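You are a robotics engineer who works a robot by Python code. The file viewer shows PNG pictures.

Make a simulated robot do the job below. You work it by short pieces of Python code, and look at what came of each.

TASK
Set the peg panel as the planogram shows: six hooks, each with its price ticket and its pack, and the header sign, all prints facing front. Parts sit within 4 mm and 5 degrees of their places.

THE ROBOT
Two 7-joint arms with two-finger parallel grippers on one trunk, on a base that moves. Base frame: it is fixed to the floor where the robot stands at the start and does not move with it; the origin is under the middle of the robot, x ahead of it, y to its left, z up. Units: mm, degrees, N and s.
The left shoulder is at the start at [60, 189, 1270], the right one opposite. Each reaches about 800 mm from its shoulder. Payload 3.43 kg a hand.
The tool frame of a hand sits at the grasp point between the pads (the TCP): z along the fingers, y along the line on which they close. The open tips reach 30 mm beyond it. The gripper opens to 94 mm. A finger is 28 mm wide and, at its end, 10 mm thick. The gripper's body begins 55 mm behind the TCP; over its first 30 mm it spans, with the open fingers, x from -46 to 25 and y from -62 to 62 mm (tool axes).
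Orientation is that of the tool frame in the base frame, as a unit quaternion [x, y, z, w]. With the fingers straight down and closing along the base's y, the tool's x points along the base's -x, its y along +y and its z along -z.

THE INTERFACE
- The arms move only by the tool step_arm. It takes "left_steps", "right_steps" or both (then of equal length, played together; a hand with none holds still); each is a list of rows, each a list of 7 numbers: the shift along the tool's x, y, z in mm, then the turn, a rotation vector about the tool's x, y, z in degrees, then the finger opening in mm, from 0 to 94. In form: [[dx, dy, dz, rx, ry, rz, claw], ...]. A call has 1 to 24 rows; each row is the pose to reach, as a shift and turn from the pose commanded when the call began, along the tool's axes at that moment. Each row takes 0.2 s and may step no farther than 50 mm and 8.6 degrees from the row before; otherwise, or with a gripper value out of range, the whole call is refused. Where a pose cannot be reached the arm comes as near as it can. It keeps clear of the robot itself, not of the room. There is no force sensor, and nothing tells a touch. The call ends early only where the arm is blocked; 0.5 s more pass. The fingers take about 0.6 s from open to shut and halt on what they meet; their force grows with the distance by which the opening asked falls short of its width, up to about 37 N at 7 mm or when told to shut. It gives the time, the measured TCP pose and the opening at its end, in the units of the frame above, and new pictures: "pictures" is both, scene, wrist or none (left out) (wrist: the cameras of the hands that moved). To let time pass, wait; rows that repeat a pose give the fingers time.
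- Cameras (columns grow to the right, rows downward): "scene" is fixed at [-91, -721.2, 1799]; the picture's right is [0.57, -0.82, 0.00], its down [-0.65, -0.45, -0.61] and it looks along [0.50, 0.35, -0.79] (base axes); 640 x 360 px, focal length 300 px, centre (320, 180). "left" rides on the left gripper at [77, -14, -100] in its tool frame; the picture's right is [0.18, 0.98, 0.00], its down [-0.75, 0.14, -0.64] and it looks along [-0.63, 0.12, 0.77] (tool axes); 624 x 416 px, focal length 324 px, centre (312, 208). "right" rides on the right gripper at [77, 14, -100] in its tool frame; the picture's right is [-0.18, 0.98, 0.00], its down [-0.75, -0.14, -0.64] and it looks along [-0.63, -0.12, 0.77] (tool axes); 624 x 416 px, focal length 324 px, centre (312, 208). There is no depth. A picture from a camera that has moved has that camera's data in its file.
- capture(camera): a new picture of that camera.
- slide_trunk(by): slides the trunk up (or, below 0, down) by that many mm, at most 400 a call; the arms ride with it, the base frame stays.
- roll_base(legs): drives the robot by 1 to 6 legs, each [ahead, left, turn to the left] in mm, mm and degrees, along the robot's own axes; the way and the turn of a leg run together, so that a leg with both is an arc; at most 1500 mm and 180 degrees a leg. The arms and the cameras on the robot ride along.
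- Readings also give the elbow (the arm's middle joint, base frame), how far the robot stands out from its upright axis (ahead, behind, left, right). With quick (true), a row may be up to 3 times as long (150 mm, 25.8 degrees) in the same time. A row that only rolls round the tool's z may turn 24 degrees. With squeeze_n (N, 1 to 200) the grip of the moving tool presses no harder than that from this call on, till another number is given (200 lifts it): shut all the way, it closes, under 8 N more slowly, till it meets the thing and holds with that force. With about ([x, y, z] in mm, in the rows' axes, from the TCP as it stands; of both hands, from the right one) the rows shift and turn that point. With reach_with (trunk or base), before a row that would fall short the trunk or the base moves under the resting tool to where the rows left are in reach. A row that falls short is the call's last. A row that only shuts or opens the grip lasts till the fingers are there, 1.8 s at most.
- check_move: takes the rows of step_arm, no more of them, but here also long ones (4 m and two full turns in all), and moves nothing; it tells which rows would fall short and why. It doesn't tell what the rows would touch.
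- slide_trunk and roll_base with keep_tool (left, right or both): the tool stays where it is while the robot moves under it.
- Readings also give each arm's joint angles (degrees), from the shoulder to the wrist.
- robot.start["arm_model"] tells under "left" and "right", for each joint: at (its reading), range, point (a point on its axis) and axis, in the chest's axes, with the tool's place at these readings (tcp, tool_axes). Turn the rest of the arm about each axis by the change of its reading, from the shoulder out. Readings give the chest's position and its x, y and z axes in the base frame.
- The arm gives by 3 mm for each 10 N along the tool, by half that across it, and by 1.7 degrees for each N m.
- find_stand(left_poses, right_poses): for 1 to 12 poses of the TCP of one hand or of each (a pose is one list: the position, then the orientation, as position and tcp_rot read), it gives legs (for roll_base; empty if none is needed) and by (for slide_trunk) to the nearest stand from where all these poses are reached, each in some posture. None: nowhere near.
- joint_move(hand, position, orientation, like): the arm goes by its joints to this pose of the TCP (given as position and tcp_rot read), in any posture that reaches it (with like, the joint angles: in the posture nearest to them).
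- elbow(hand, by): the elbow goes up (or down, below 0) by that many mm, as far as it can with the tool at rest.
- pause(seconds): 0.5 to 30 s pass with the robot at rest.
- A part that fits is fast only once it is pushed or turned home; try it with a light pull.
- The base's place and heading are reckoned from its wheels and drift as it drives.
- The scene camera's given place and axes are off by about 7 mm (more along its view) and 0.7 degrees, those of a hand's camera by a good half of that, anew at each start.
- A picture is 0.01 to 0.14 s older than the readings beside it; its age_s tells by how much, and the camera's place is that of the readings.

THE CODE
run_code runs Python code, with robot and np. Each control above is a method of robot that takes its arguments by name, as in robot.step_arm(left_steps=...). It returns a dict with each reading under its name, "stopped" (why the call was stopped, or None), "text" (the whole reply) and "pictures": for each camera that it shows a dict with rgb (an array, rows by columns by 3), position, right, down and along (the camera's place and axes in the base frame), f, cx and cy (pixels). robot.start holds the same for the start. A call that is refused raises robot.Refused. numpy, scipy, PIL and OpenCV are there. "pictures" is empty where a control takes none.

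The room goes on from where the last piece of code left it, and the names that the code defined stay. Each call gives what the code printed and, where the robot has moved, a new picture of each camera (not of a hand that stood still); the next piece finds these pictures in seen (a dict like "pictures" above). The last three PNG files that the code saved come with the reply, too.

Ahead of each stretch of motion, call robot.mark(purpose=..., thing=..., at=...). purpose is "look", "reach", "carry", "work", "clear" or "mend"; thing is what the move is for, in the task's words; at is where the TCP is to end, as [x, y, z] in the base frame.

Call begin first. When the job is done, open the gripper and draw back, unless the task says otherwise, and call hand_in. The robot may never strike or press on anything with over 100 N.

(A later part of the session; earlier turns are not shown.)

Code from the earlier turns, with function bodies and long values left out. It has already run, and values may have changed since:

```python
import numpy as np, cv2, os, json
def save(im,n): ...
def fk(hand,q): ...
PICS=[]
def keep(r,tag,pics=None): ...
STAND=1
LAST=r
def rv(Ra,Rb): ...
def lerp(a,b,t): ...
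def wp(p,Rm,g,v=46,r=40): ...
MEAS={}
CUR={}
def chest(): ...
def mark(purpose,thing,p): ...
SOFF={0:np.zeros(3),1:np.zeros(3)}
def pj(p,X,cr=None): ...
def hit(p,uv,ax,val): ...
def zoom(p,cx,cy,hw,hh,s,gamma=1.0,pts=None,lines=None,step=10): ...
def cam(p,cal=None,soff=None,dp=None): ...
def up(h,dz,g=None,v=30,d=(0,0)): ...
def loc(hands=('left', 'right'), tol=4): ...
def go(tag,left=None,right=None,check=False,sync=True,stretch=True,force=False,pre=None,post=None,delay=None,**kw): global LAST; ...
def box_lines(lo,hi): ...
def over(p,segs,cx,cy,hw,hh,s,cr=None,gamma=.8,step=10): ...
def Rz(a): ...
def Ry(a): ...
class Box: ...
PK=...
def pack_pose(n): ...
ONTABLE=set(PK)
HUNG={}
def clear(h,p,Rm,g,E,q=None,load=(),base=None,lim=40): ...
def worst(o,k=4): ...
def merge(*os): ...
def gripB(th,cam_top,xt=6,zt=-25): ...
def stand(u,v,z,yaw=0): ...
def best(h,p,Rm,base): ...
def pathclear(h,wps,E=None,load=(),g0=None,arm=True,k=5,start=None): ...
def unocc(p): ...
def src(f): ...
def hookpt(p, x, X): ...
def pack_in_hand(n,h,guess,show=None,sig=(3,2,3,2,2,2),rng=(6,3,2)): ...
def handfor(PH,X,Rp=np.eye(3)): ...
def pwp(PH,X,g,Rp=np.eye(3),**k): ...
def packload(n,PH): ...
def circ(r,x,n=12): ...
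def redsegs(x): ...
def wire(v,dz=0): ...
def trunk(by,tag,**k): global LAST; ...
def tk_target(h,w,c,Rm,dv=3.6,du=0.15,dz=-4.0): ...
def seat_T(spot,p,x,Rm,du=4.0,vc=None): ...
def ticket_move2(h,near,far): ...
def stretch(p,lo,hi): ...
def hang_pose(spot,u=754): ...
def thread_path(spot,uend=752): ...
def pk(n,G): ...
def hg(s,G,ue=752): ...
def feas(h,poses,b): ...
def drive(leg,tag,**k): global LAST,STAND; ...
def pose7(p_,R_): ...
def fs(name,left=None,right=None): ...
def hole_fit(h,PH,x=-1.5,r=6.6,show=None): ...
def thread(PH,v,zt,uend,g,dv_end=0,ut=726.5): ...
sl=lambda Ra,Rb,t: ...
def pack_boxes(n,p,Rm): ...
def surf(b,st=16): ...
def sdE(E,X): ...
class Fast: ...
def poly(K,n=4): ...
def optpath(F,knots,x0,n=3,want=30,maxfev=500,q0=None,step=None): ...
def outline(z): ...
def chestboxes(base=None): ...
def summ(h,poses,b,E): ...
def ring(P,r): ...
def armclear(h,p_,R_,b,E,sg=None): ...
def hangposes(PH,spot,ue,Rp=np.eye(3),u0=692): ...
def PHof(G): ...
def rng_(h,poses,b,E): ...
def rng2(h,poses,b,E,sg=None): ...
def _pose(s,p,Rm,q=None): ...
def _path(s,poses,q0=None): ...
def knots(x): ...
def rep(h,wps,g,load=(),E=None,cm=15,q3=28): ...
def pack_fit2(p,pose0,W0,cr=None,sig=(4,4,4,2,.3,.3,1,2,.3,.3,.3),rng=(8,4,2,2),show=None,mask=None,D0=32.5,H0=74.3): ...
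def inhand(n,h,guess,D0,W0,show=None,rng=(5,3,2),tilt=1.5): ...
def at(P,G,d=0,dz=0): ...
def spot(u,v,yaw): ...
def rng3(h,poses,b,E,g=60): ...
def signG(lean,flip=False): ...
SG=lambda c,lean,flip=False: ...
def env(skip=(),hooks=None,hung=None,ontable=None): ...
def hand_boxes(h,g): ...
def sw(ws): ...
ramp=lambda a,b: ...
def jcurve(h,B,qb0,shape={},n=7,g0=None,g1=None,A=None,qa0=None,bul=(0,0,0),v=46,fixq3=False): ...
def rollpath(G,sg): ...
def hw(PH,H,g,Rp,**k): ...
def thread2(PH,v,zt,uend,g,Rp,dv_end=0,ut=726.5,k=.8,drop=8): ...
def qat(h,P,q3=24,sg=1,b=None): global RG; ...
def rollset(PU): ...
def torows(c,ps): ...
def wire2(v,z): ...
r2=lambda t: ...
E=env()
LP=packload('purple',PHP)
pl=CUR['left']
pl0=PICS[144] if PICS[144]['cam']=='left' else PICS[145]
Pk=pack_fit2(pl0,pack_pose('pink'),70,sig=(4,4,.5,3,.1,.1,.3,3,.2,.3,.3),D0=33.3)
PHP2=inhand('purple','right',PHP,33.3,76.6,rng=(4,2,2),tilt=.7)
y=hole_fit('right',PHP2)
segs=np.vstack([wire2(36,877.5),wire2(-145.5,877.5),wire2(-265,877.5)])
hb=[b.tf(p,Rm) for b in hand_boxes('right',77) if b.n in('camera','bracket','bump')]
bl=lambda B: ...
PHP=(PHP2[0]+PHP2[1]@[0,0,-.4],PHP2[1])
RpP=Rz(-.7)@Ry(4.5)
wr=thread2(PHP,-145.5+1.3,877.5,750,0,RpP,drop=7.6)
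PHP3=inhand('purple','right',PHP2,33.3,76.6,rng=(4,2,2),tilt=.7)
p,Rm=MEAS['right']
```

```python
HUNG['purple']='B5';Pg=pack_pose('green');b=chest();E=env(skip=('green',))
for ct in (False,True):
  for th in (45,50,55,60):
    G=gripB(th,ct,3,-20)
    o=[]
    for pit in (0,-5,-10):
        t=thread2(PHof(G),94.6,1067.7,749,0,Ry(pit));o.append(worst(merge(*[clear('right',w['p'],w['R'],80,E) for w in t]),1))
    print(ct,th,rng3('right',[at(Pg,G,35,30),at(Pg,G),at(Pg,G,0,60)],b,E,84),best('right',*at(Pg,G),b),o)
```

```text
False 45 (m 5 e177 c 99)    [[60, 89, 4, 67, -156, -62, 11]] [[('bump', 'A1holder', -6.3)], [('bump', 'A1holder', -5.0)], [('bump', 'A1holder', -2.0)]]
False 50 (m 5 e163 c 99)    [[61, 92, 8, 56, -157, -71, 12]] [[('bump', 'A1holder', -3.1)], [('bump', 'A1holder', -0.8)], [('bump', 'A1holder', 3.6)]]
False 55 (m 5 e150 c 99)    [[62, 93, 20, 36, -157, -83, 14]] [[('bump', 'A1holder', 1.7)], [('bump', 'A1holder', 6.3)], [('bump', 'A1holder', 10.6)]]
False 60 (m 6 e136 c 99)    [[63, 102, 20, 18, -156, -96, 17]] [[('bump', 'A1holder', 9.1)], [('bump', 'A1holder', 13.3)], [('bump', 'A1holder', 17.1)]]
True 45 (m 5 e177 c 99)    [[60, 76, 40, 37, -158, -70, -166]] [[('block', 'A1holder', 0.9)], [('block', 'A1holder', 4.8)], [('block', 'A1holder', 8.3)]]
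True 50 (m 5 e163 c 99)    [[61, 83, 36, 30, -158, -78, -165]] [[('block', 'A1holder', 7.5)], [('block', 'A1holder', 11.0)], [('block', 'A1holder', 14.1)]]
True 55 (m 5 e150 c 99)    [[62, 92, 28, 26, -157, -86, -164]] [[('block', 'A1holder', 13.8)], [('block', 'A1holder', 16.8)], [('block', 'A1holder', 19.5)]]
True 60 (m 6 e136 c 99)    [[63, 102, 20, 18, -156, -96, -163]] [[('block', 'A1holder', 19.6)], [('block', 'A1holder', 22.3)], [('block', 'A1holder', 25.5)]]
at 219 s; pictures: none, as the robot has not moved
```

```python
GG=gripB(54,False,3,-20);E=env()
p,Rm=MEAS['right'];w0=wp(p+[-85,0,14],Rm,88,v=28,r=25)
B=at(Pg,GG,30,62)
js=jcurve('right',B,[62,80,20,50,-157,-75,14],A=(w0['p'],w0['R']),g0=88,g1=86,n=8,bul=(0,0,30))
print([np.round(w['p']).astype(int).tolist() for w in js])
def viawrist(h,A,B,n,g0,g1,bz=0,br=0,v=46,base=None,fy=lambda t:t):
    # wrist on an arc round the shoulder, hand turning evenly
    c,Rc=base or chest();s=c+Rc@[59,188.8*(1 if h=='left' else -1),0]
    wa,wb=A[0]-205*A[1][:,2]-s,B[0]-205*B[1][:,2]-s;aa,ab=np.arctan2(wa[1],wa[0]),np.arctan2(wb[1],wb[0]);ra,rb=np.hypot(*wa[:2]),np.hypot(*wb[:2]);o=[]
    for t in np.linspace(0,1,n+1)[1:]:
        a=aa+(ab-aa)*t;r=ra+(rb-ra)*t+br*np.sin(np.pi*t);R_=sl(A[1],B[1],fy(t))
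        o.append(wp(s+[r*np.cos(a),r*np.sin(a),wa[2]+(wb[2]-wa[2])*t+bz*np.sin(np.pi*t)]+205*R_[:,2],R_,g0+(g1-g0)*t,v=v))
    return o
wr=[w0]+viawrist('right',(w0['p'],w0['R']),B,6,88,86,bz=55,br=-85)+[wp(*at(Pg,GG,24,28),86,v=30)]
rep('right',wr,88)
go('t',right=wr+[wp(*at(Pg,GG),86,v=20),wp(*at(Pg,GG,0,100),86,v=20)],check=True)
print(hit(keep(LAST,'sc',robot.capture(camera='scene')['pictures'])['scene'],(550,252),2,720))
```

```text
qa [-49.  57.  50.  61.  56. -50. -12.] qb [  63.   78.   19.   51. -158.  -83.   14.] 0.0
[[727, -173, 913], [786, -218, 951], [814, -278, 976], [808, -349, 982], [767, -431, 968], [691, -518, 937], [582, -606, 901], [443, -686, 872]]
[ 713 -146  858] [('purple', 3), ('pinktab', 15)] [-41, 68, 40, 50, 55, -43, -20]
[ 687 -146  862] [('purple', 18), ('B5holder', 34)] [-44, 65, 40, 58, 54, -47, -15]
[ 659 -146  867] [('B5holder', 45), ('purple', 46)] [-47, 62, 40, 65, 53, -50, -11]
[ 660 -170  881] [('B7holder', 32), ('B5holder', 33)] [-42, 64, 28, 84, 38, -55, -2]
[ 682 -202  895] [('B7holder', 2), ('B7ticket', 5)] [-32, 61, 28, 89, 19, -56, -1]
[ 693 -236  907] [('B7holder', -5), ('B7ticket', -2)] [-22, 58, 28, 93, 1, -57, 0]
[ 696 -271  916] [('plano', -2), ('B7holder', 8)] [-12, 56, 28, 96, -17, -57, 0]
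[ 691 -309  922] [('plano', -2), ('B7holder', 20)] [-2, 55, 28, 97, -35, -56, 0]
[ 680 -349  924] [('plano', 1), ('B7holder', 38)] [8, 54, 28, 95, -53, -55, 2]
[ 664 -391  923] [('plano', 16), ('B7holder', 75)] [17, 55, 28, 93, -71, -54, 5]
[ 645 -432  919] [('plano', 33), ('yellowtab', 71)] [25, 56, 28, 88, -88, -55, 9]
[ 623 -471  913] [('plano', 52), ('yellowtab', 72)] [32, 58, 28, 84, -102, -57, 12]
[ 599 -509  907] [('plano', 74), ('yellowtab', 81)] [38, 60, 28, 79, -114, -60, 14]
[ 574 -546  900] [('yellowtab', 70), ('greentab', 76)] [43, 62, 28, 73, -125, -63, 17]
[ 545 -580  894] [('yellowtab', 54), ('yellow', 71)] [48, 64, 28, 67, -134, -68, 17]
[ 514 -612  887] [('yellowtab', 57), ('greentab', 62)] [53, 67, 28, 62, -142, -72, 17]
[ 484 -644  880] [('greentab', 36), ('green', 57)] [58, 70, 28, 55, -149, -77, 16]
[ 453 -676  873] [('greentab', 36), ('green', 50)] [62, 74, 28, 46, -156, -83, 15]
[ 443 -683  846] [('green', 27), ('greentab', 34)] [63, 80, 28, 38, -158, -85, 15]
[ 443 -681  834] [('green', 16), ('greentab', 30)] [63, 83, 28, 35, -158, -85, 15]
t 26 rows: every row is in reach
[1120.69 -884.8   720.  ]
at 219 s; pictures: scene
```

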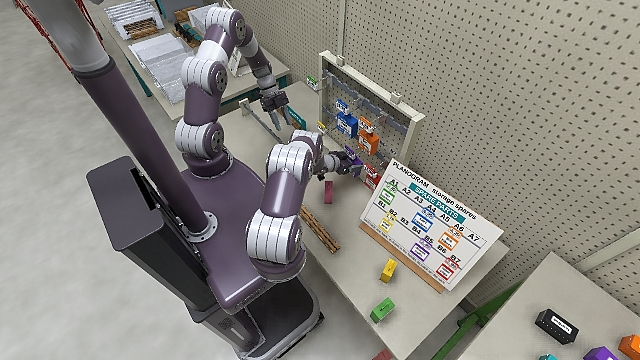

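```python
w0=wp(p+[-92,0,15],Rm,88,v=30,r=30)
wr=[w0,wp([592,-290,918],sl(Rm,B[1],.24),88,r=80),wp([548,-490,920],sl(Rm,B[1],.62),88,r=80),wp(B[0]+[8,0,8],B[1],86,r=30),wp(*at(Pg,GG,24,28),86,v=30)]
rep('right',wr,88)
go('t',right=wr+[wp(*at(Pg,GG),86,v=20),wp(*at(Pg,GG,0,100),86,v=20)],check=True)
print(hit(PICS[-1],(440,358),2,720))
```

```text
[ 714 -146  858] [('purple', 3), ('pinktab', 15)] [-41, 68, 40, 50, 55, -43, -20]
[ 687 -146  862] [('purple', 18), ('B5holder', 34)] [-44, 65, 40, 58, 54, -47, -15]
[ 659 -146  867] [('B5holder', 45), ('purple', 46)] [-47, 63, 40, 65, 54, -50, -11]
[ 631 -161  876] [('pinktab', 53), ('B5holder', 57)] [-47, 63, 32, 82, 47, -56, -2]
[ 618 -200  889] [('pinktab', 46), ('B7holder', 55)] [-42, 61, 28, 98, 32, -64, 5]
[ 606 -240  901] [('pinktab', 58), ('B7holder', 59)] [-33, 59, 28, 108, 17, -72, 6]
[ 595 -282  911] [('B7holder', 70), ('chestplate', 73)] [-21, 59, 28, 116, 1, -80, 0]
[ 585 -324  916] [('chestplate', 70), ('column', 84)] [-6, 58, 28, 120, -18, -82, -9]
[ 575 -366  919] [('chestplate', 71), ('column', 84)] [10, 57, 28, 120, -37, -76, -18]
[ 566 -409  919] [('chestplate', 84), ('column', 84)] [25, 56, 28, 116, -56, -66, -20]
[ 555 -451  919] [('chestplate', 84), ('column', 84)] [35, 55, 28, 110, -76, -58, -15]
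[ 542 -492  916] [('greentab', 70), ('chestplate', 84)] [43, 55, 28, 102, -95, -55, -6]
[ 526 -533  911] [('yellowtab', 66), ('greentab', 66)] [49, 56, 28, 93, -113, -56, 2]
[ 508 -571  903] [('yellowtab', 57), ('greentab', 71)] [54, 59, 28, 83, -128, -61, 9]
[ 489 -610  895] [('yellowtab', 62), ('greentab', 71)] [57, 63, 28, 72, -140, -67, 13]
[ 469 -648  887] [('greentab', 42), ('green', 64)] [60, 68, 28, 59, -150, -76, 15]
[ 451 -681  873] [('greentab', 39), ('green', 51)] [62, 75, 28, 44, -157, -84, 15]
[ 445 -682  846] [('green', 25), ('greentab', 32)] [63, 80, 28, 37, -158, -85, 15]
[ 443 -681  834] [('green', 16), ('greentab', 30)] [63, 83, 28, 35, -158, -85, 15]
t 24 rows: every row is in reach
[ 498.36 -850.78  720.  ]
at 219 s; pictures: scene
```

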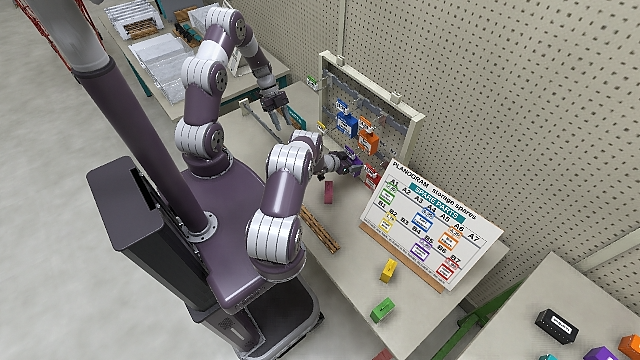

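```python
ps=PICS[-1];save(zoom(ps,520,300,120,60,5,step=20),'a.png')
cands=[]
for q in PICS:
    if q['cam']=='scene': continue
    c,Rc=cam(q);X=np.array([[600,-860,720],[900,-875,720],[1120,-885,720.]]);d=(X-c)@Rc
    uv=pj(q,X);ok=(d[:,2]>0)&(uv[:,0]>10)&(uv[:,0]<614)&(uv[:,1]>10)&(uv[:,1]<240)
    if ok.any(): cands.append((q['id'],q['cam'],q['tag'],np.round(c).astype(int).tolist(),ok.astype(int).tolist()))
print(cands)
```

```text
[(4, 'right', 'stand1', [466, -241, 1359], [1, 1, 0]), (7, 'right', 'stand1b', [467, -240, 1359], [1, 1, 0]), (59, 'right', 'preA1', [361, -552, 807], [0, 1, 1]), (61, 'right', 'seatA1', [399, -553, 761], [0, 1, 1]), (91, 'right', 'preA6', [750, -378, 1232], [1, 1, 1]), (93, 'right', 'seatA6', [751, -378, 1233], [1, 1, 1]), (95, 'right', 'seatA6b', [751, -378, 1233], [1, 1, 1]), (97, 'right', 'preGreen', [751, -378, 1233], [1, 1, 1]), (99, 'right', 'grGreen', [752, -379, 1233], [1, 1, 1]), (101, 'right', 'tkA1', [750, -378, 1233], [1, 1, 1]), (103, 'right', 'insA1', [750, -378, 1233], [1, 1, 1]), (105, 'right', 'ins3A1', [750, -378, 1232], [1, 1, 1]), (107, 'right', 'preOr', [750, -378, 1233], [1, 1, 1]), (109, 'right', 'grOr', [749, -378, 1233], [1, 1, 1]), (111, 'right', 'orWait', [751, -377, 1234], [1, 1, 1]), (113, 'right', 'stand2', [944, -406, 1234], [1, 1, 1]), (119, 'right', 'orUp', [642, -356, 1277], [1, 1, 0]), (121, 'right', 'orDown', [642, -355, 1178], [1, 0, 0]), (146, 'left', 'yset', [450, 69, 831], [0, 0, 1]), (148, 'left', 'bl_in', [473, 58, 787], [0, 0, 1]), (150, 'left', 'pu_grip', [472, 57, 789], [0, 0, 1]), (152, 'left', 'lift2', [470, 52, 841], [0, 0, 1]), (155, 'right', 'bl_pre', [586, -296, 792], [1, 1, 0]), (157, 'right', 'bl_thr', [587, -297, 786], [1, 1, 0]), (158, 'left', 'pu_pre', [550, 204, 1059], [1, 1, 0]),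 (159, 'right', 'pu_pre', [385, -434, 814], [0, 1, 1]), (160, 'left', 'pu_grip2', [550, 206, 1059], [1, 1, 0]), (161, 'right', 'pu_grip2', [424, -432, 765], [0, 1, 1]), (162, 'left', 'pu_pre2', [550, 206, 1059], [1, 1, 0]), (164, 'left', 'pu_thr', [550, 206, 1059], [1, 1, 0])]
at 219 s; pictures: a.png
```

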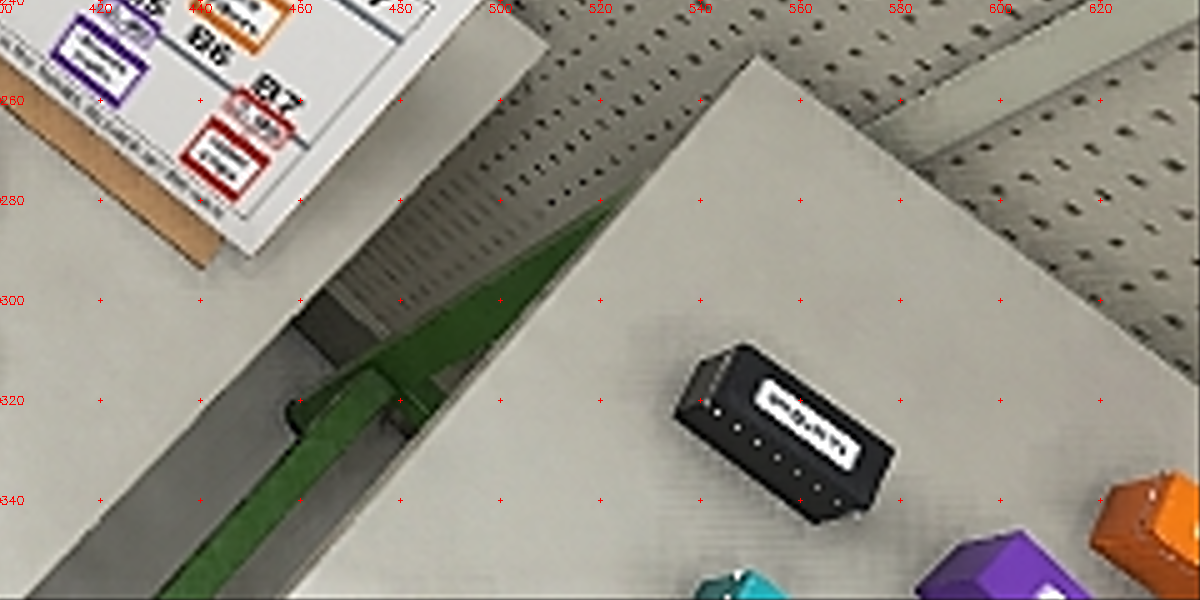

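```python
def edge_at(z): return np.array([hit(ps,(551.5,251),2,z),hit(ps,(457,359.5),2,z)])
for z in (790,850,900,950): print(z,edge_at(z))
def ext(z):
    a,b=edge_at(z);return [a+(b-a)*t for t in np.linspace(0,1.5,7)]
segs=np.array([[a,b] for z in (790,850,910) for a,b in zip(ext(z)[:-1],ext(z)[1:])])
for i,n in((4,'a.png'),(113,'b.png'),(158,'c.png')):
    save(over(PICS[i],segs,312,150,312,150,2,step=50),n)
```

```text
790 [[1064.7  -875.27  790.  ]
 [ 510.66 -875.21  790.  ]]
850 [[1009.3  -865.82  850.  ]
 [ 487.83 -865.76  850.  ]]
900 [[ 963.13 -857.95  900.  ]
 [ 468.79 -857.89  900.  ]]
950 [[ 916.96 -850.08  950.  ]
 [ 449.76 -850.02  950.  ]]
at 219 s; pictures: a.png, b.png, c.png
```

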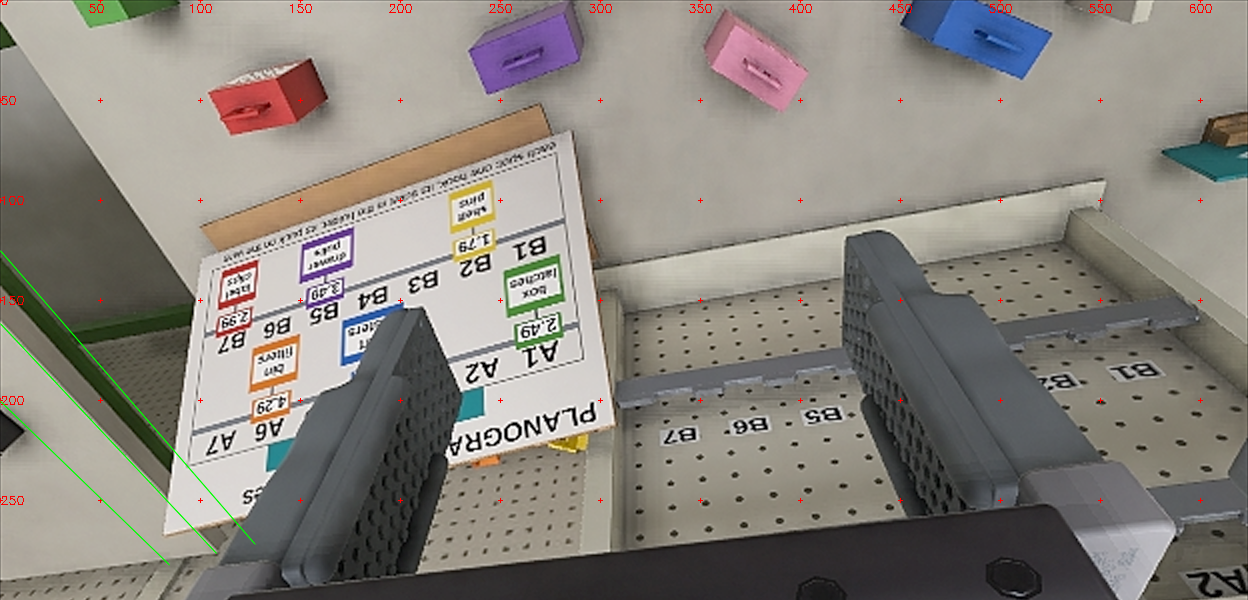

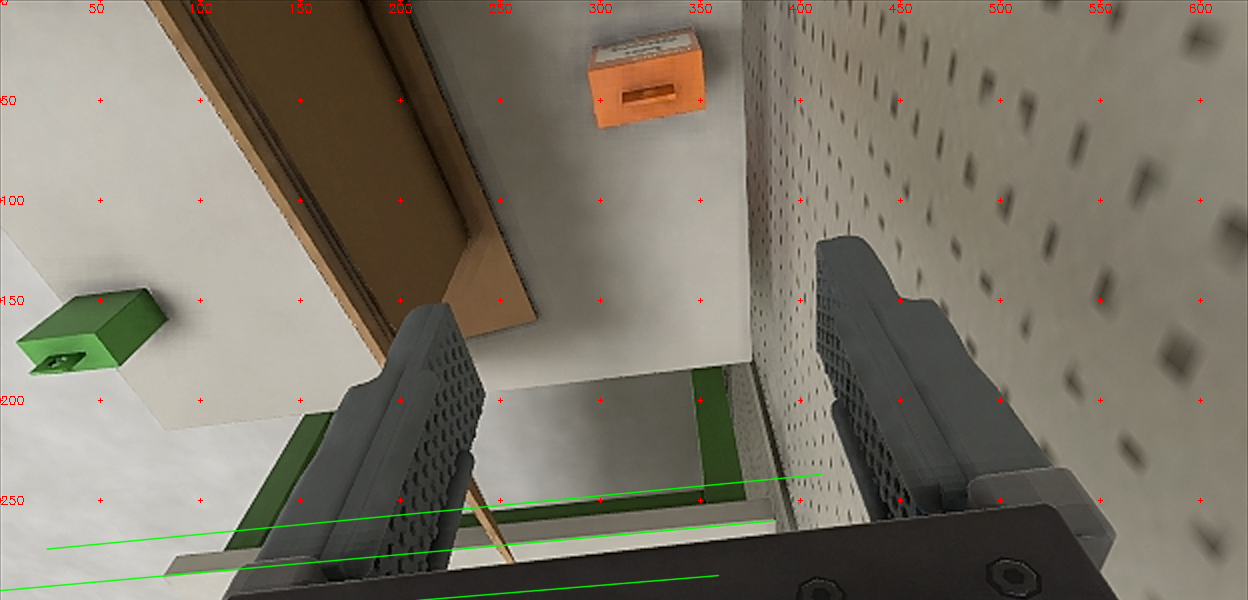

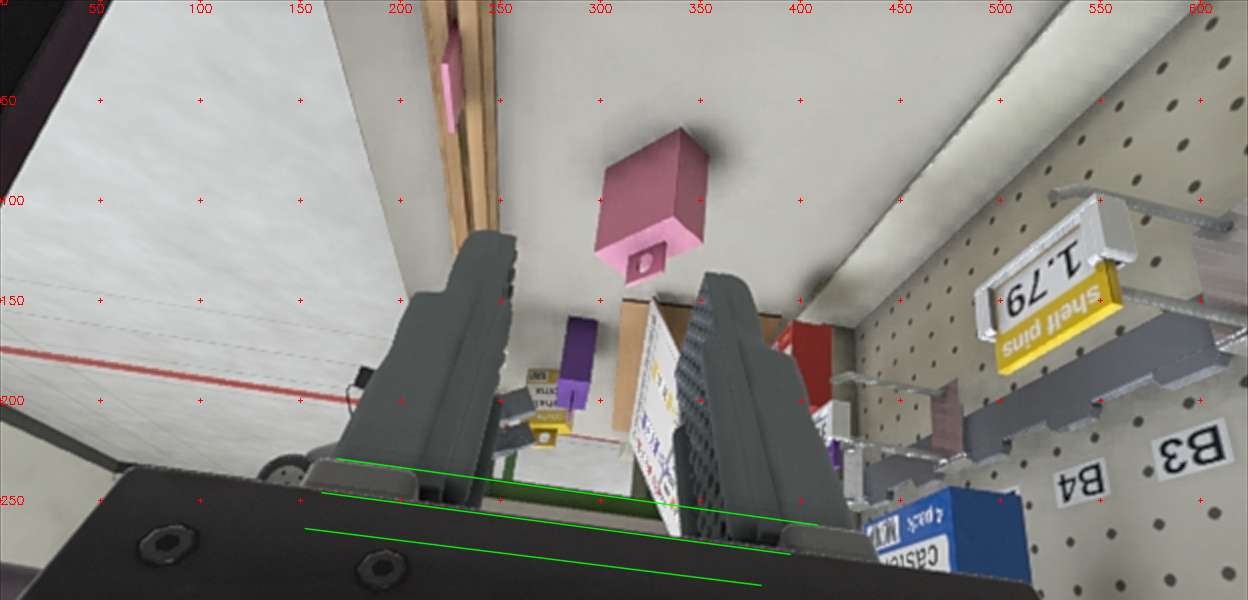

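```python
print(hit(PICS[113],(82,287.5),2,850),hit(ps,(560,325),2,880))
_env3=env
def env(skip=(),hooks=None,hung=None,ontable=None): return _env3(skip,hooks,hung,ontable)+[Box('table2',(400,-1700,700),(1020,-860,853))]
E=env();nb=E[-1]
for th,xt in((50,1),(51,1),(52,2),(54,3)):
    G=gripB(th,False,xt,-20);P=at(Pg,G);q=np.array(best('right',*P,b)[0],float);pts=[b[1]@x+b[0] for x in fk('right',q)[2]]
    t=thread2(PHof(G),94.6,1067.7,748.5,0,Ry(-9))
    print(th,'wrist centre to table2',nb.sd(pts[5][None]),worst(clear('right',*P,86,E,q=q),3),worst(merge(*[clear('right',w['p'],w['R'],80,E) for w in t]),1))
print([np.round(x) for x in pts])
```

```text
[ 416.11 -864.34  850.  ] [ 779.7  -989.06  880.  ]
50 wrist centre to table2 [84.98] [('finger', 'green', 6.2), ('tip', 'green', 8.2), ('finger', 'greentab', 25.0)] [('bump', 'A1holder', 5.2)]
51 wrist centre to table2 [78.59] [('finger', 'green', 6.2), ('tip', 'green', 8.2), ('finger', 'greentab', 25.1)] [('bump', 'A1holder', 6.6)]
52 wrist centre to table2 [75.25] [('finger', 'green', 6.2), ('tip', 'green', 8.2), ('finger', 'greentab', 25.0)] [('bump', 'A1holder', 7.1)]
54 wrist centre to table2 [67.87] [('finger', 'green', 6.2), ('tip', 'green', 8.2), ('forearm', 'table2', 22.9)] [('bump', 'A1holder', 8.9)]
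[array([ 225., -424., 1127.]), array([ 225., -424., 1227.]), array([ 299., -564., 1221.]), array([ 363., -682., 1130.]), array([ 397., -747., 1072.]), array([ 441., -828.,  913.]), array([ 441., -772.,  872.])]
at 219 s; pictures: none, as the robot has not moved
```

```python
GG=gripB(51,False,1.5,-20);B=at(Pg,GG,28,64);p,Rm=MEAS['right']
wr=[w0,wp([592,-290,918],sl(Rm,B[1],.24),88,r=80),wp([548,-490,920],sl(Rm,B[1],.62),88,r=80),wp(B[0]+[8,0,8],B[1],86,r=30),wp(*at(Pg,GG,22,30),86,v=30)]
pathclear('right',wr,g0=88,k=7)
ok=go('t',right=wr+[wp(*at(Pg,GG),86,v=20),wp(*at(Pg,GG,0,100),86,v=20)],check=True);assert ok
mark('reach','green pack (box latches)',wr[-1]['p'])
go('gr_pre',right=wr,pre={'right':88})
pr=CUR['right']
Pgm=pack_fit2(pr,Pg,69.5,sig=(4,4,1,3,.1,.1,.3,.7,.2,.3,.3),mask=unocc(pr),D0=33.3,show='a.png');print(Pgm[0],rv(np.eye(3),Pgm[1]))
```

```text
right clearance [('finger', 'purple', 0.7), ('tip', 'purple', 2.7), ('camera', 'pinktab', 7.6), ('bump', 'B5holder', 8.9), ('bump', 'B5ticket', 11.4), ('tip', 'green', 17.2), ('bracket', 'table2', 19.3)] end q [  62.   76.   40.   29. -158.  -84.   16.]
t 24 rows: every row is in reach
19 rows, t 224.3
gr_pre {'left': 167, 'right': 168}
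  right meas [ 438.63 -679.95  837.48] -cmd [-4.17 -0.54  0.46] rot [-0.11 -0.27  0.51] grip 86.4 q [62.7, 78.5, 24.5, 48.1, -158.4, -77.6, 13.7]
edges 56 med res 0.17 sd [1.17 0.14 0.32 0.63 0.12 0.09 0.53 0.51 0.2  0.27 0.21]
shift [-3.01  0.5  -0.34 -0.11 -0.04  0.02] D,W,H,tabW,tabH [33.52 69.47 74.3  31.81 24.04]
[ 442.48 -643.51  793.96] [ 0.05 -0.02 89.59]
at 224 s; pictures: scene, right, a.png
```

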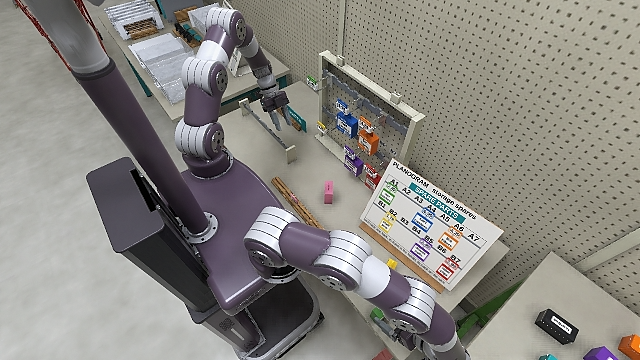

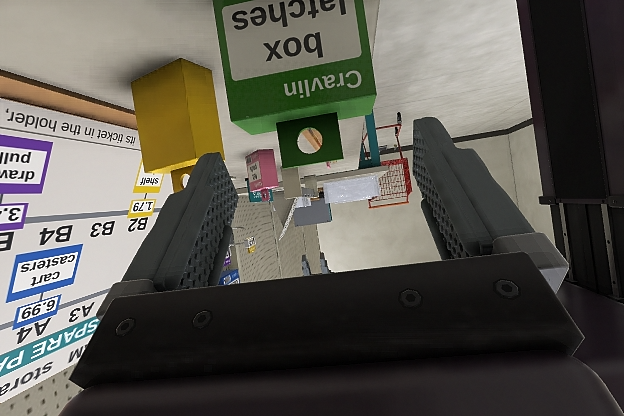

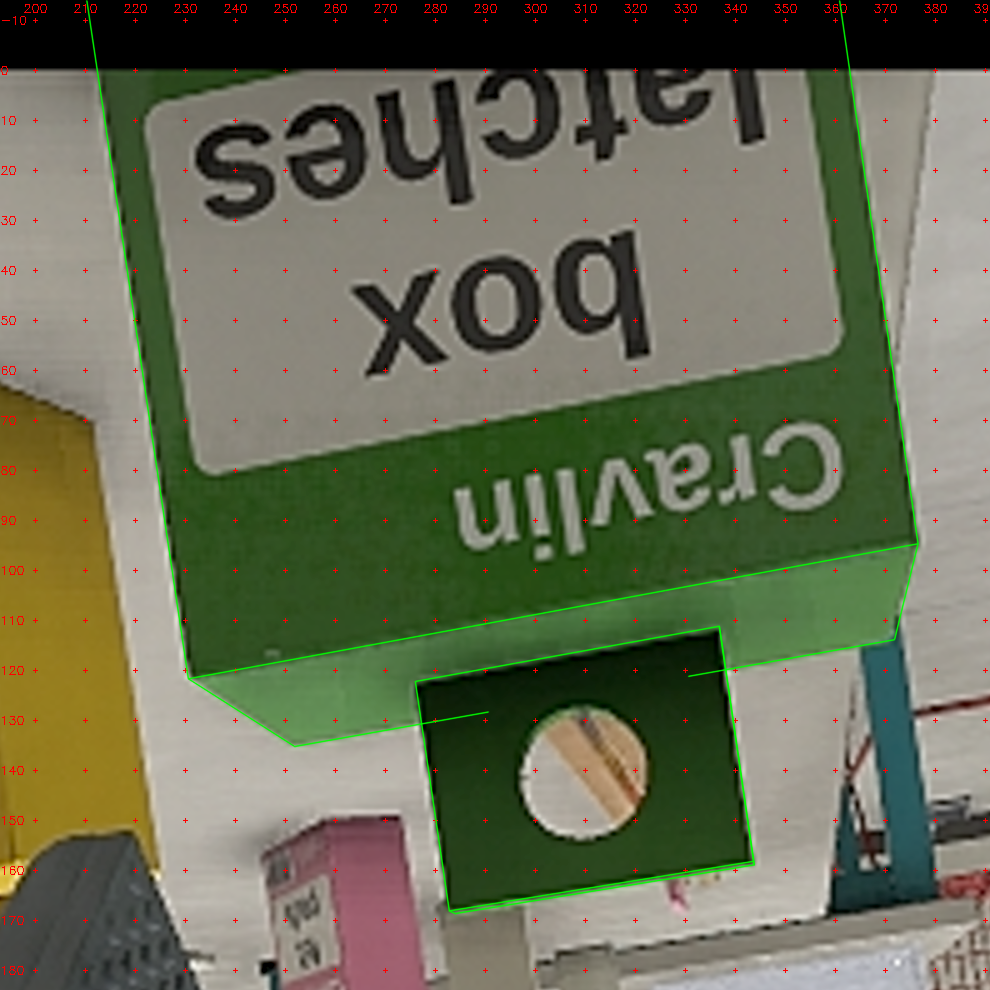

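```python
Pg=(np.array([442.5,-642.8,794.3]),Rz(89.6));PK['green']=(442.5,-642.8,89.6,69.5)
bias=np.array([-2,0,.8])
wr=[wp(at(Pg,GG,14,12)[0]+bias,at(Pg,GG)[1],85,v=26),wp(at(Pg,GG)[0]+bias,at(Pg,GG)[1],85,v=15)]
pathclear('right',wr,k=6)
mark('reach','green pack (box latches)',wr[-1]['p'])
go('gr_grip',right=wr,post={'right':0})
PHG=inhand('green','right',PHof(GG),33.3,67,show='a.png',rng=(5,3,2),tilt=.4);print(PHof(GG)[0])
```

```text
right clearance [('finger', 'green', 3.9), ('tip', 'green', 5.4), ('bracket', 'table2', 18.5), ('finger', 'greentab', 22.7), ('camera', 'table2', 23.6), ('tip', 'greentab', 24.2)] end q [  62.   87.   24.   41. -157.  -76.   14.]
6 rows, t 226.4
gr_grip {'left': 169, 'right': 170}
  right meas [ 441.83 -663.02  794.26] -cmd [1.48 1.6  0.28] rot [ 0.11  0.26 -0.05] grip 65.6 q [61.4, 86.2, 23.4, 43.5, -157.0, -75.0, 13.0]
edges 64 med res 0.03 sd [0.29 0.07 0.08 0.42 0.25 0.11 0.15 0.15 0.05 0.21 0.05]
shift [-1.15  0.05 -0.3  -0.45  0.07  0.24] D,W,H,tabW,tabH [33.3  65.96 74.3  30.3  24.  ]
in tool [-13.65   0.05  15.54] turn [ 0.24  0.07 -0.45]
[-14.6    0.    16.25]
at 226 s; pictures: scene, right, a.png
```

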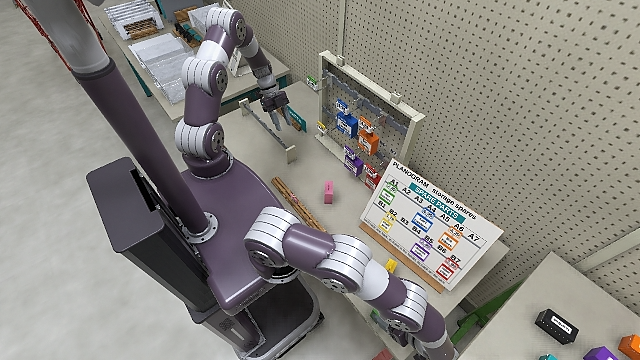

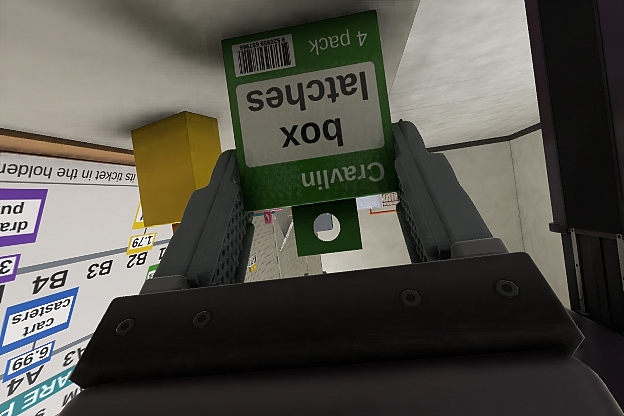

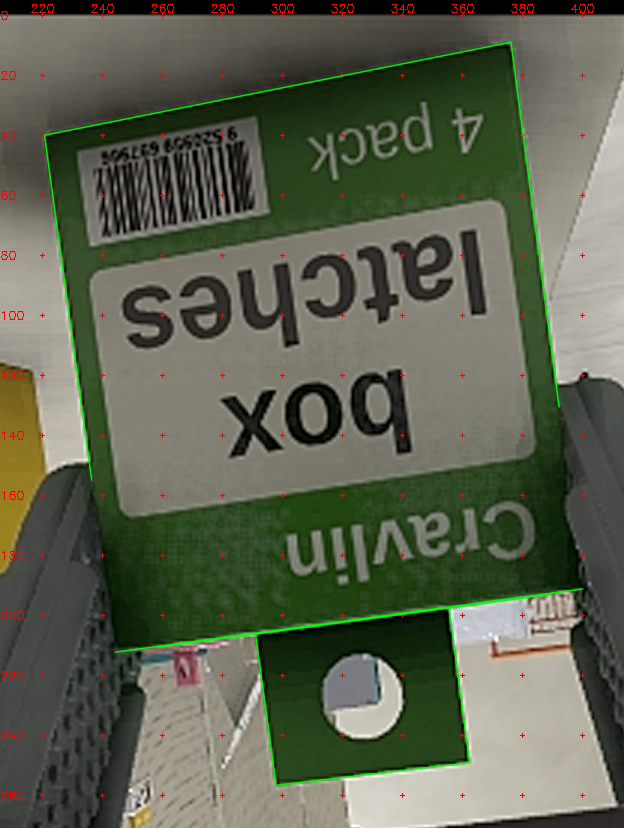

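```python
ONTABLE.discard('green');E=env(skip=('sign',));RpG=Ry(-9)
tg=[(w['p'],w['R']) for w in [hw(PHG,[680,94.6,1068],0,RpG)]+thread2(PHG,94.6,1067.7,748.5,0,RpG)[-1:]]
Py=pack_pose('yellow');GY=gripB(61,False,3,-20)
ty=[(w['p'],w['R']) for w in [hw(PHof(GY),[675,36,878],0,np.eye(3))]+thread2(PHof(GY),36,877.5,751,0,np.eye(3))[-1:]]
py=[at(Py,GY,40,28),at(Py,GY)]
for bs in((225,20),(245,20),(225,60),(245,60),(260,60),(245,100),(260,100)):
    s=stand(*bs,1227);lean=30
    pick=SG([756.5,364.4,782],lean);pre=SG([756.5,364.4+20,850],lean);pl1=SG([822.5,-85.9,1169.5+52],lean);pl0=SG([822.5,-85.9,1169.5+52+45],lean)
    print(bs,'green',rng3('right',tg,s,E,70),'ypick',rng3('right',py,s,E,70),'yhang',rng3('right',ty,s,E,70),'sign',rng3('left',[pre,pick],s,E,20),[rng3('left',[pl0,pl1],stand(*bs,z),E,20) for z in(1330,1400)])
s=stand(245,60,1227);print(best('right',*py[1],s),best('right',*tg[1],s),best('right',*ty[1],s))
print(LAST['text'][:1500])
```

```text
(225, 20) green (m44 e117 c 78)    ypick (m45 e 99 c 99)    yhang (m50 e111 c 81)    sign         .          ['(m13 e176 c 99)   ', '(m15 e176 c 99)   ']
(245, 20) green (m42 e117 c 59)    ypick (m42 e 99 c 99)    yhang (m49 e109 c 63)    sign (m11 e184 c 99)    ['(m14 e176 c 99)   ', '(m16 e176 c 99)   ']
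(225, 60) green (m39 e117 c 78)    ypick (m50 e 99 c 99)    yhang (m45 e104 c 88)    sign (m13 e184 c 99)    ['        .         ', '(m13 e176 c 99)   ']
(245, 60) green (m37 e117 c 59)    ypick (m47 e 99 c 99)    yhang (m43 e 94 c 71)    sign (m14 e184 c 99)    ['(m12 e176 c 99)   ', '(m15 e176 c 99)   ']
(260, 60) green (m37 e117 c 44)    ypick (m45 e 99 c 99)    yhang (m42 e 87 c 58)    sign (m15 e184 c 99)    ['(m13 e176 c 99)   ', '(m16 e176 c 99)   ']
(245, 100) green (m33 e117 c 59)    ypick (m54 e 99 c 99)    yhang (m37 e 80 c 77)    sign (m18 e184 c 99)    ['        .         ', '(m13 e176 c 99)   ']
(260, 100) green (m32 e117 c 44)    ypick (m52 e 99 c 99)    yhang (m36 e 72 c 64)    sign (m19 e184 c 99)    ['(m11 e176 c 99)   ', '(m14 e176 c 99)   ']
[[53, 86, 20, 81, 16, -68, 2]] [[-42, -2, 92, 56, -114, 39, 144], [-42, 38, 20, 111, 46, -53, -9]] [[-34, 43, 92, 31, -140, 50, 170], [-34, 74, 20, 96, 31, -70, 6]]
t: 226.4
left_position: [556.9, -79.8, 1008.7]
left_tcp_rot: [0.777, 0.574, -0.208, 0.152]
left_grip_width: 39.8
left_joint angles: [35.8, 39.4, 16.5, 95.7, -148.8, -51.3, 29.5]
left_elbow: [437.4, -31.7, 1409.2]
right_position: [222.8, -764.3, 794.6]
right_tcp_rot: [-0.534, 0.729, 0.252, 0.346]
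right_grip_width: 65.6
right_joint angles: [61.4, 86.2, 23.4, 43.5, -157.0, -75.0, 13.0]
right_elbow: [146.7, -764.3, 1151.2]
right joints allow a turn about the tool's z of: [160.0, -190.0]
trunk travel left (down, up): [-800.0, 190.0]
robot x, y, heading: [82.0, -276.1, -17.4]
stands out: [445.0, 254.0, 488.0, 639.0]
chest position: [86.5, -275.7, 1227.1]
chest axes: [[0.9553, -0.2956, -0.0013], [0.2956, 0.9553, 0.0006], [0.0011, -0.0009, 1.0]]
at 226 s; pictures: none, as the robot has not moved
```

```python
LG=packload('green',PHG);end=hw(PHG,[590,94.6-299,1068],0,RpG,v=34);p,Rm=MEAS['right']
wr=[up('right',45,0,v=20),wp([462,-610,915],sl(Rm,end['R'],.1),0,v=38,r=60),wp([520,-430,1000],sl(Rm,end['R'],.5),0,v=40,r=90),end];wr[0]['r']=20
rep('right',wr,66,load=LG);go('t',right=wr,check=True)
```

```text
[ 442 -663  806] [('table', 12), ('table2', 35)] [62, 83, 28, 41, -157, -76, 13]
[ 442 -663  826] [('table', 32), ('table2', 35)] [62, 78, 28, 47, -157, -75, 13]
[ 445 -654  852] [('table2', 49), ('table', 58)] [61, 72, 28, 56, -155, -72, 12]
[ 453 -634  881] [('yellow', 47), ('yellowtab', 61)] [60, 65, 28, 68, -150, -68, 12]
[ 462 -609  908] [('yellowtab', 44), ('yellow', 49)] [59, 58, 28, 79, -144, -63, 10]
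[ 472 -580  929] [('yellowtab', 47), ('yellow', 63)] [57, 53, 28, 89, -135, -59, 7]
[ 483 -546  945] [('yellowtab', 60), ('yellow', 78)] [54, 49, 28, 100, -123, -55, 2]
[ 493 -513  961] [('yellowtab', 82), ('chestplate', 84)] [51, 45, 28, 110, -109, -53, -5]
[ 504 -480  976] [('column', 84), ('chestplate', 84)] [46, 42, 28, 119, -93, -53, -13]
[ 513 -447  989] [('column', 84), ('chestplate', 84)] [40, 40, 28, 127, -76, -57, -20]
[ 522 -416 1000] [('chestplate', 51), ('column', 84)] [31, 39, 28, 133, -60, -64, -24]
[ 530 -386 1009] [('chestplate', 29), ('column', 84)] [19, 39, 28, 138, -45, -73, -24]
[ 537 -356 1017] [('chestplate', 23), ('column', 84)] [5, 39, 28, 141, -29, -81, -18]
[ 543 -328 1024] [('chestplate', 21), ('column', 84)] [-10, 37, 28, 142, -11, -84, -8]
[ 550 -299 1030] [('chestplate', 21), ('column', 84)] [-24, 35, 28, 140, 5, -81, 1]
[ 557 -270 1037] [('chestplate', 23), ('column', 84)] [-36, 32, 28, 136, 21, -73, 5]
[ 563 -242 1044] [('chestplate', 27), ('column', 84)] [-45, 30, 28, 130, 35, -66, 4]
[ 569 -215 1050] [('chestplate', 32), ('column', 84)] [-50, 29, 28, 123, 48, -60, 0]
[ 572 -205 1052] [('chestplate', 35), ('column', 84)] [-52, 29, 28, 120, 54, -58, -3]
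t 19 rows: every row is in reach
at 226 s; pictures: scene
```

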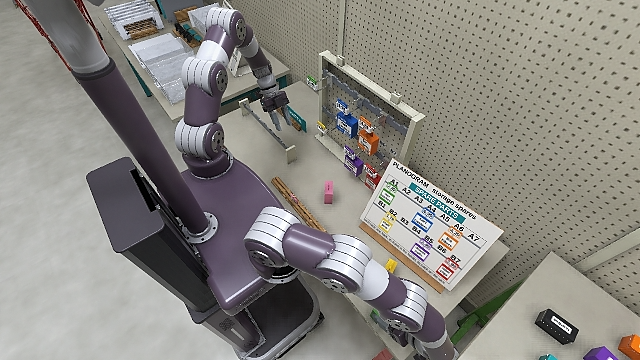

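```python
end=hw(PHG,[596,94.6-299,1068],0,RpG,v=34)
wr=[up('right',45,0,v=20),wp([468,-610,918],sl(Rm,end['R'],.1),0,v=38,r=60),wp([565,-430,1000],sl(Rm,end['R'],.5),0,v=40,r=90),end];wr[0]['r']=20
pathclear('right',wr,load=LG,g0=66)
mark('carry','green pack (box latches)',wr[-1]['p'])
go('gr_carry',right=wr)
PHG2=inhand('green','right',PHG,33.3,66,rng=(5,3,2),tilt=.7)
```

```text
right clearance [('green', 'table', 2.4), ('bracket', 'table2', 34.8), ('forearm', 'table2', 37.5), ('green', 'yellowtab', 37.5), ('wrist', 'table2', 38.7)] end q [-51.  32.  24. 121.  52. -58.  -3.]
19 rows, t 231.4
gr_carry {'left': 171, 'right': 172}
  right meas [ 575.99 -205.71 1051.38] -cmd [-1.59 -1.09 -0.79] rot [-0.37 -0.13 -0.13] grip 65.6 q [-51.6, 9.0, 58.1, 100.3, 57.5, -52.9, -12.3]
edges 64 med res 0.13 sd [0.27 0.08 0.06 0.44 0.21 0.11 0.15 0.16 0.05 0.24 0.05]
shift [ 0.06  0.02 -0.36 -0.2  -1.24 -0.17] D,W,H,tabW,tabH [33.3  66.29 74.29 30.28 24.  ]
in tool [-13.4    0.08  15.81] turn [-0.18 -1.24 -0.21]
at 231 s; pictures: scene, right
```

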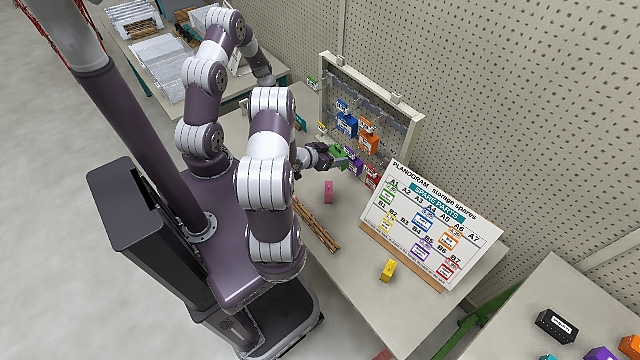

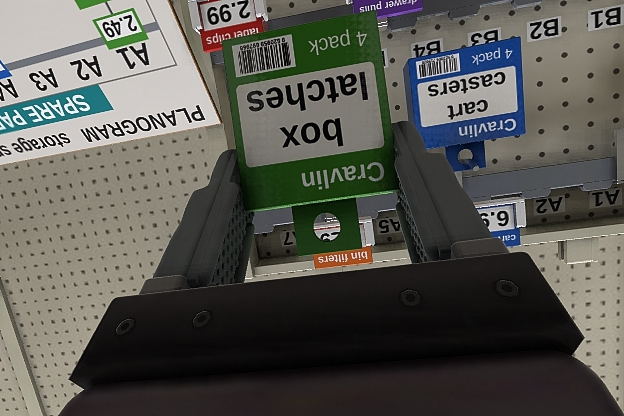

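```python
c0=chest()[0].copy();E=env()
for h,g,ld in(('right',66,LG),('left',40,())):
    p,Rm=MEAS[h];print(h,worst(merge(*[clear(h,p+np.array([76,299,0])*t,Rm,g,E,load=ld) for t in np.linspace(0,1,16)]),3))
mark('carry','green pack (box latches)',MEAS['right'][0]+[76,299,0])
drive([76,299,0],'stand4')
loc(('right',),7)
print(SOFF[STAND])
```

```text
right [('green', 'A1lowwire', 36.9)]
left []
drive None [ 241.59   65.73 1226.7 ] 0.13269310442995774 234.1
stand4 {'left': 173, 'right': 174}
  left meas [ 637.32  390.78 1009.34] -cmd [ 0.21 -0.95 -1.86] rot [0.04 0.08 0.14] grip 39.8 q [35.8, 39.8, 15.7, 96.4, -148.7, -51.1, 29.4]
  right meas [ 655.02   95.33 1052.22] -cmd [ 0.44 -1.77 -1.15] rot [-0.41 -0.2  -0.1 ] grip 65.6 q [-51.5, 9.0, 58.1, 100.4, 57.5, -52.9, -12.3]
holes 174 10 10
  right loc [ 652.27   94.14 1053.07] -cmd [-2.3  -2.96 -0.3 ] rot [-0.48 -0.26 -0.17] dp [ 0.   -0.01  0.7  -0.02 -0.07 -0.  ]
[ 0.09 -2.72 -0.08]
at 234 s; pictures: scene, right, left
```

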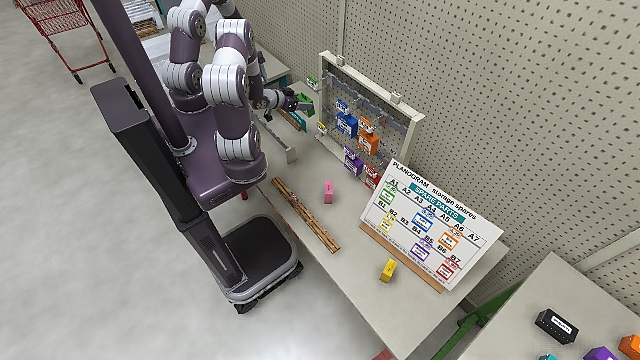

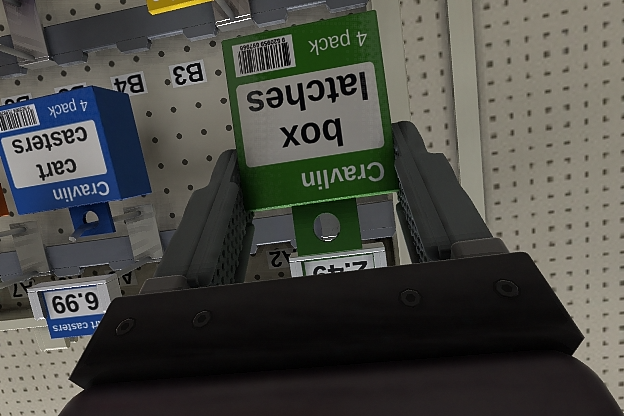

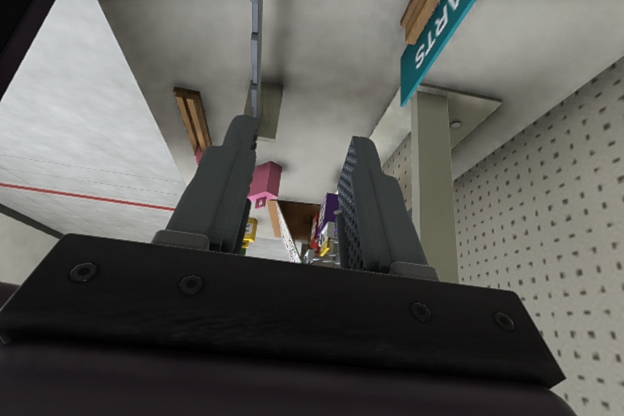

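```python
PHG2=inhand('green','right',PHG2,33.3,66,rng=(4,2,2),tilt=.7);y=hole_fit('right',PHG2)
p,Rm=MEAS['right'];print('hole at',p+Rm@(PHG2[0]+PHG2[1]@[0,y[0],11.9+y[1]]),'pack rot',rv(np.eye(3),Rm@PHG2[1]))
hold=lambda v,dz:box_lines((710.3,v-28.4,903+dz),(722,v+28.4,924+dz))
segs=np.vstack([wire2(94.6,1067.7),wire2(-85.2,1067.7),wire2(36,877.5),hold(94.6,190),hold(-85.2,190),hold(36,0)])
save(over(CUR['right'],segs,335,240,65,45,7,gamma=.6),'a.png');save(over(CUR['right'],segs,90,260,70,70,6,gamma=.6),'b.png')
save(over(CUR['left'],box_lines((754.5,215,730),(758.5,513.8,804)),440,60,60,60,7),'c.png')
```

```text
edges 61 med res 0.17 sd [0.33 0.07 0.08 0.45 0.24 0.11 0.15 0.13 0.05 0.21 0.06]
shift [-0.76  0.1   0.1   0.39 -0.48  0.03] D,W,H,tabW,tabH [33.29 66.07 74.29 30.   24.02]
in tool [-12.99   0.19  15.17] turn [ 0.04 -0.48  0.39]
edges 10 med res 0.28 sd [0.15 0.17 0.11]
hole offset (y,z,r) [ 0.11 -0.09 -0.07]
hole at [ 669.63   94.74 1068.44] pack rot [ -0.02 -10.99   0.64]
at 234 s; pictures: a.png, b.png, c.png
```

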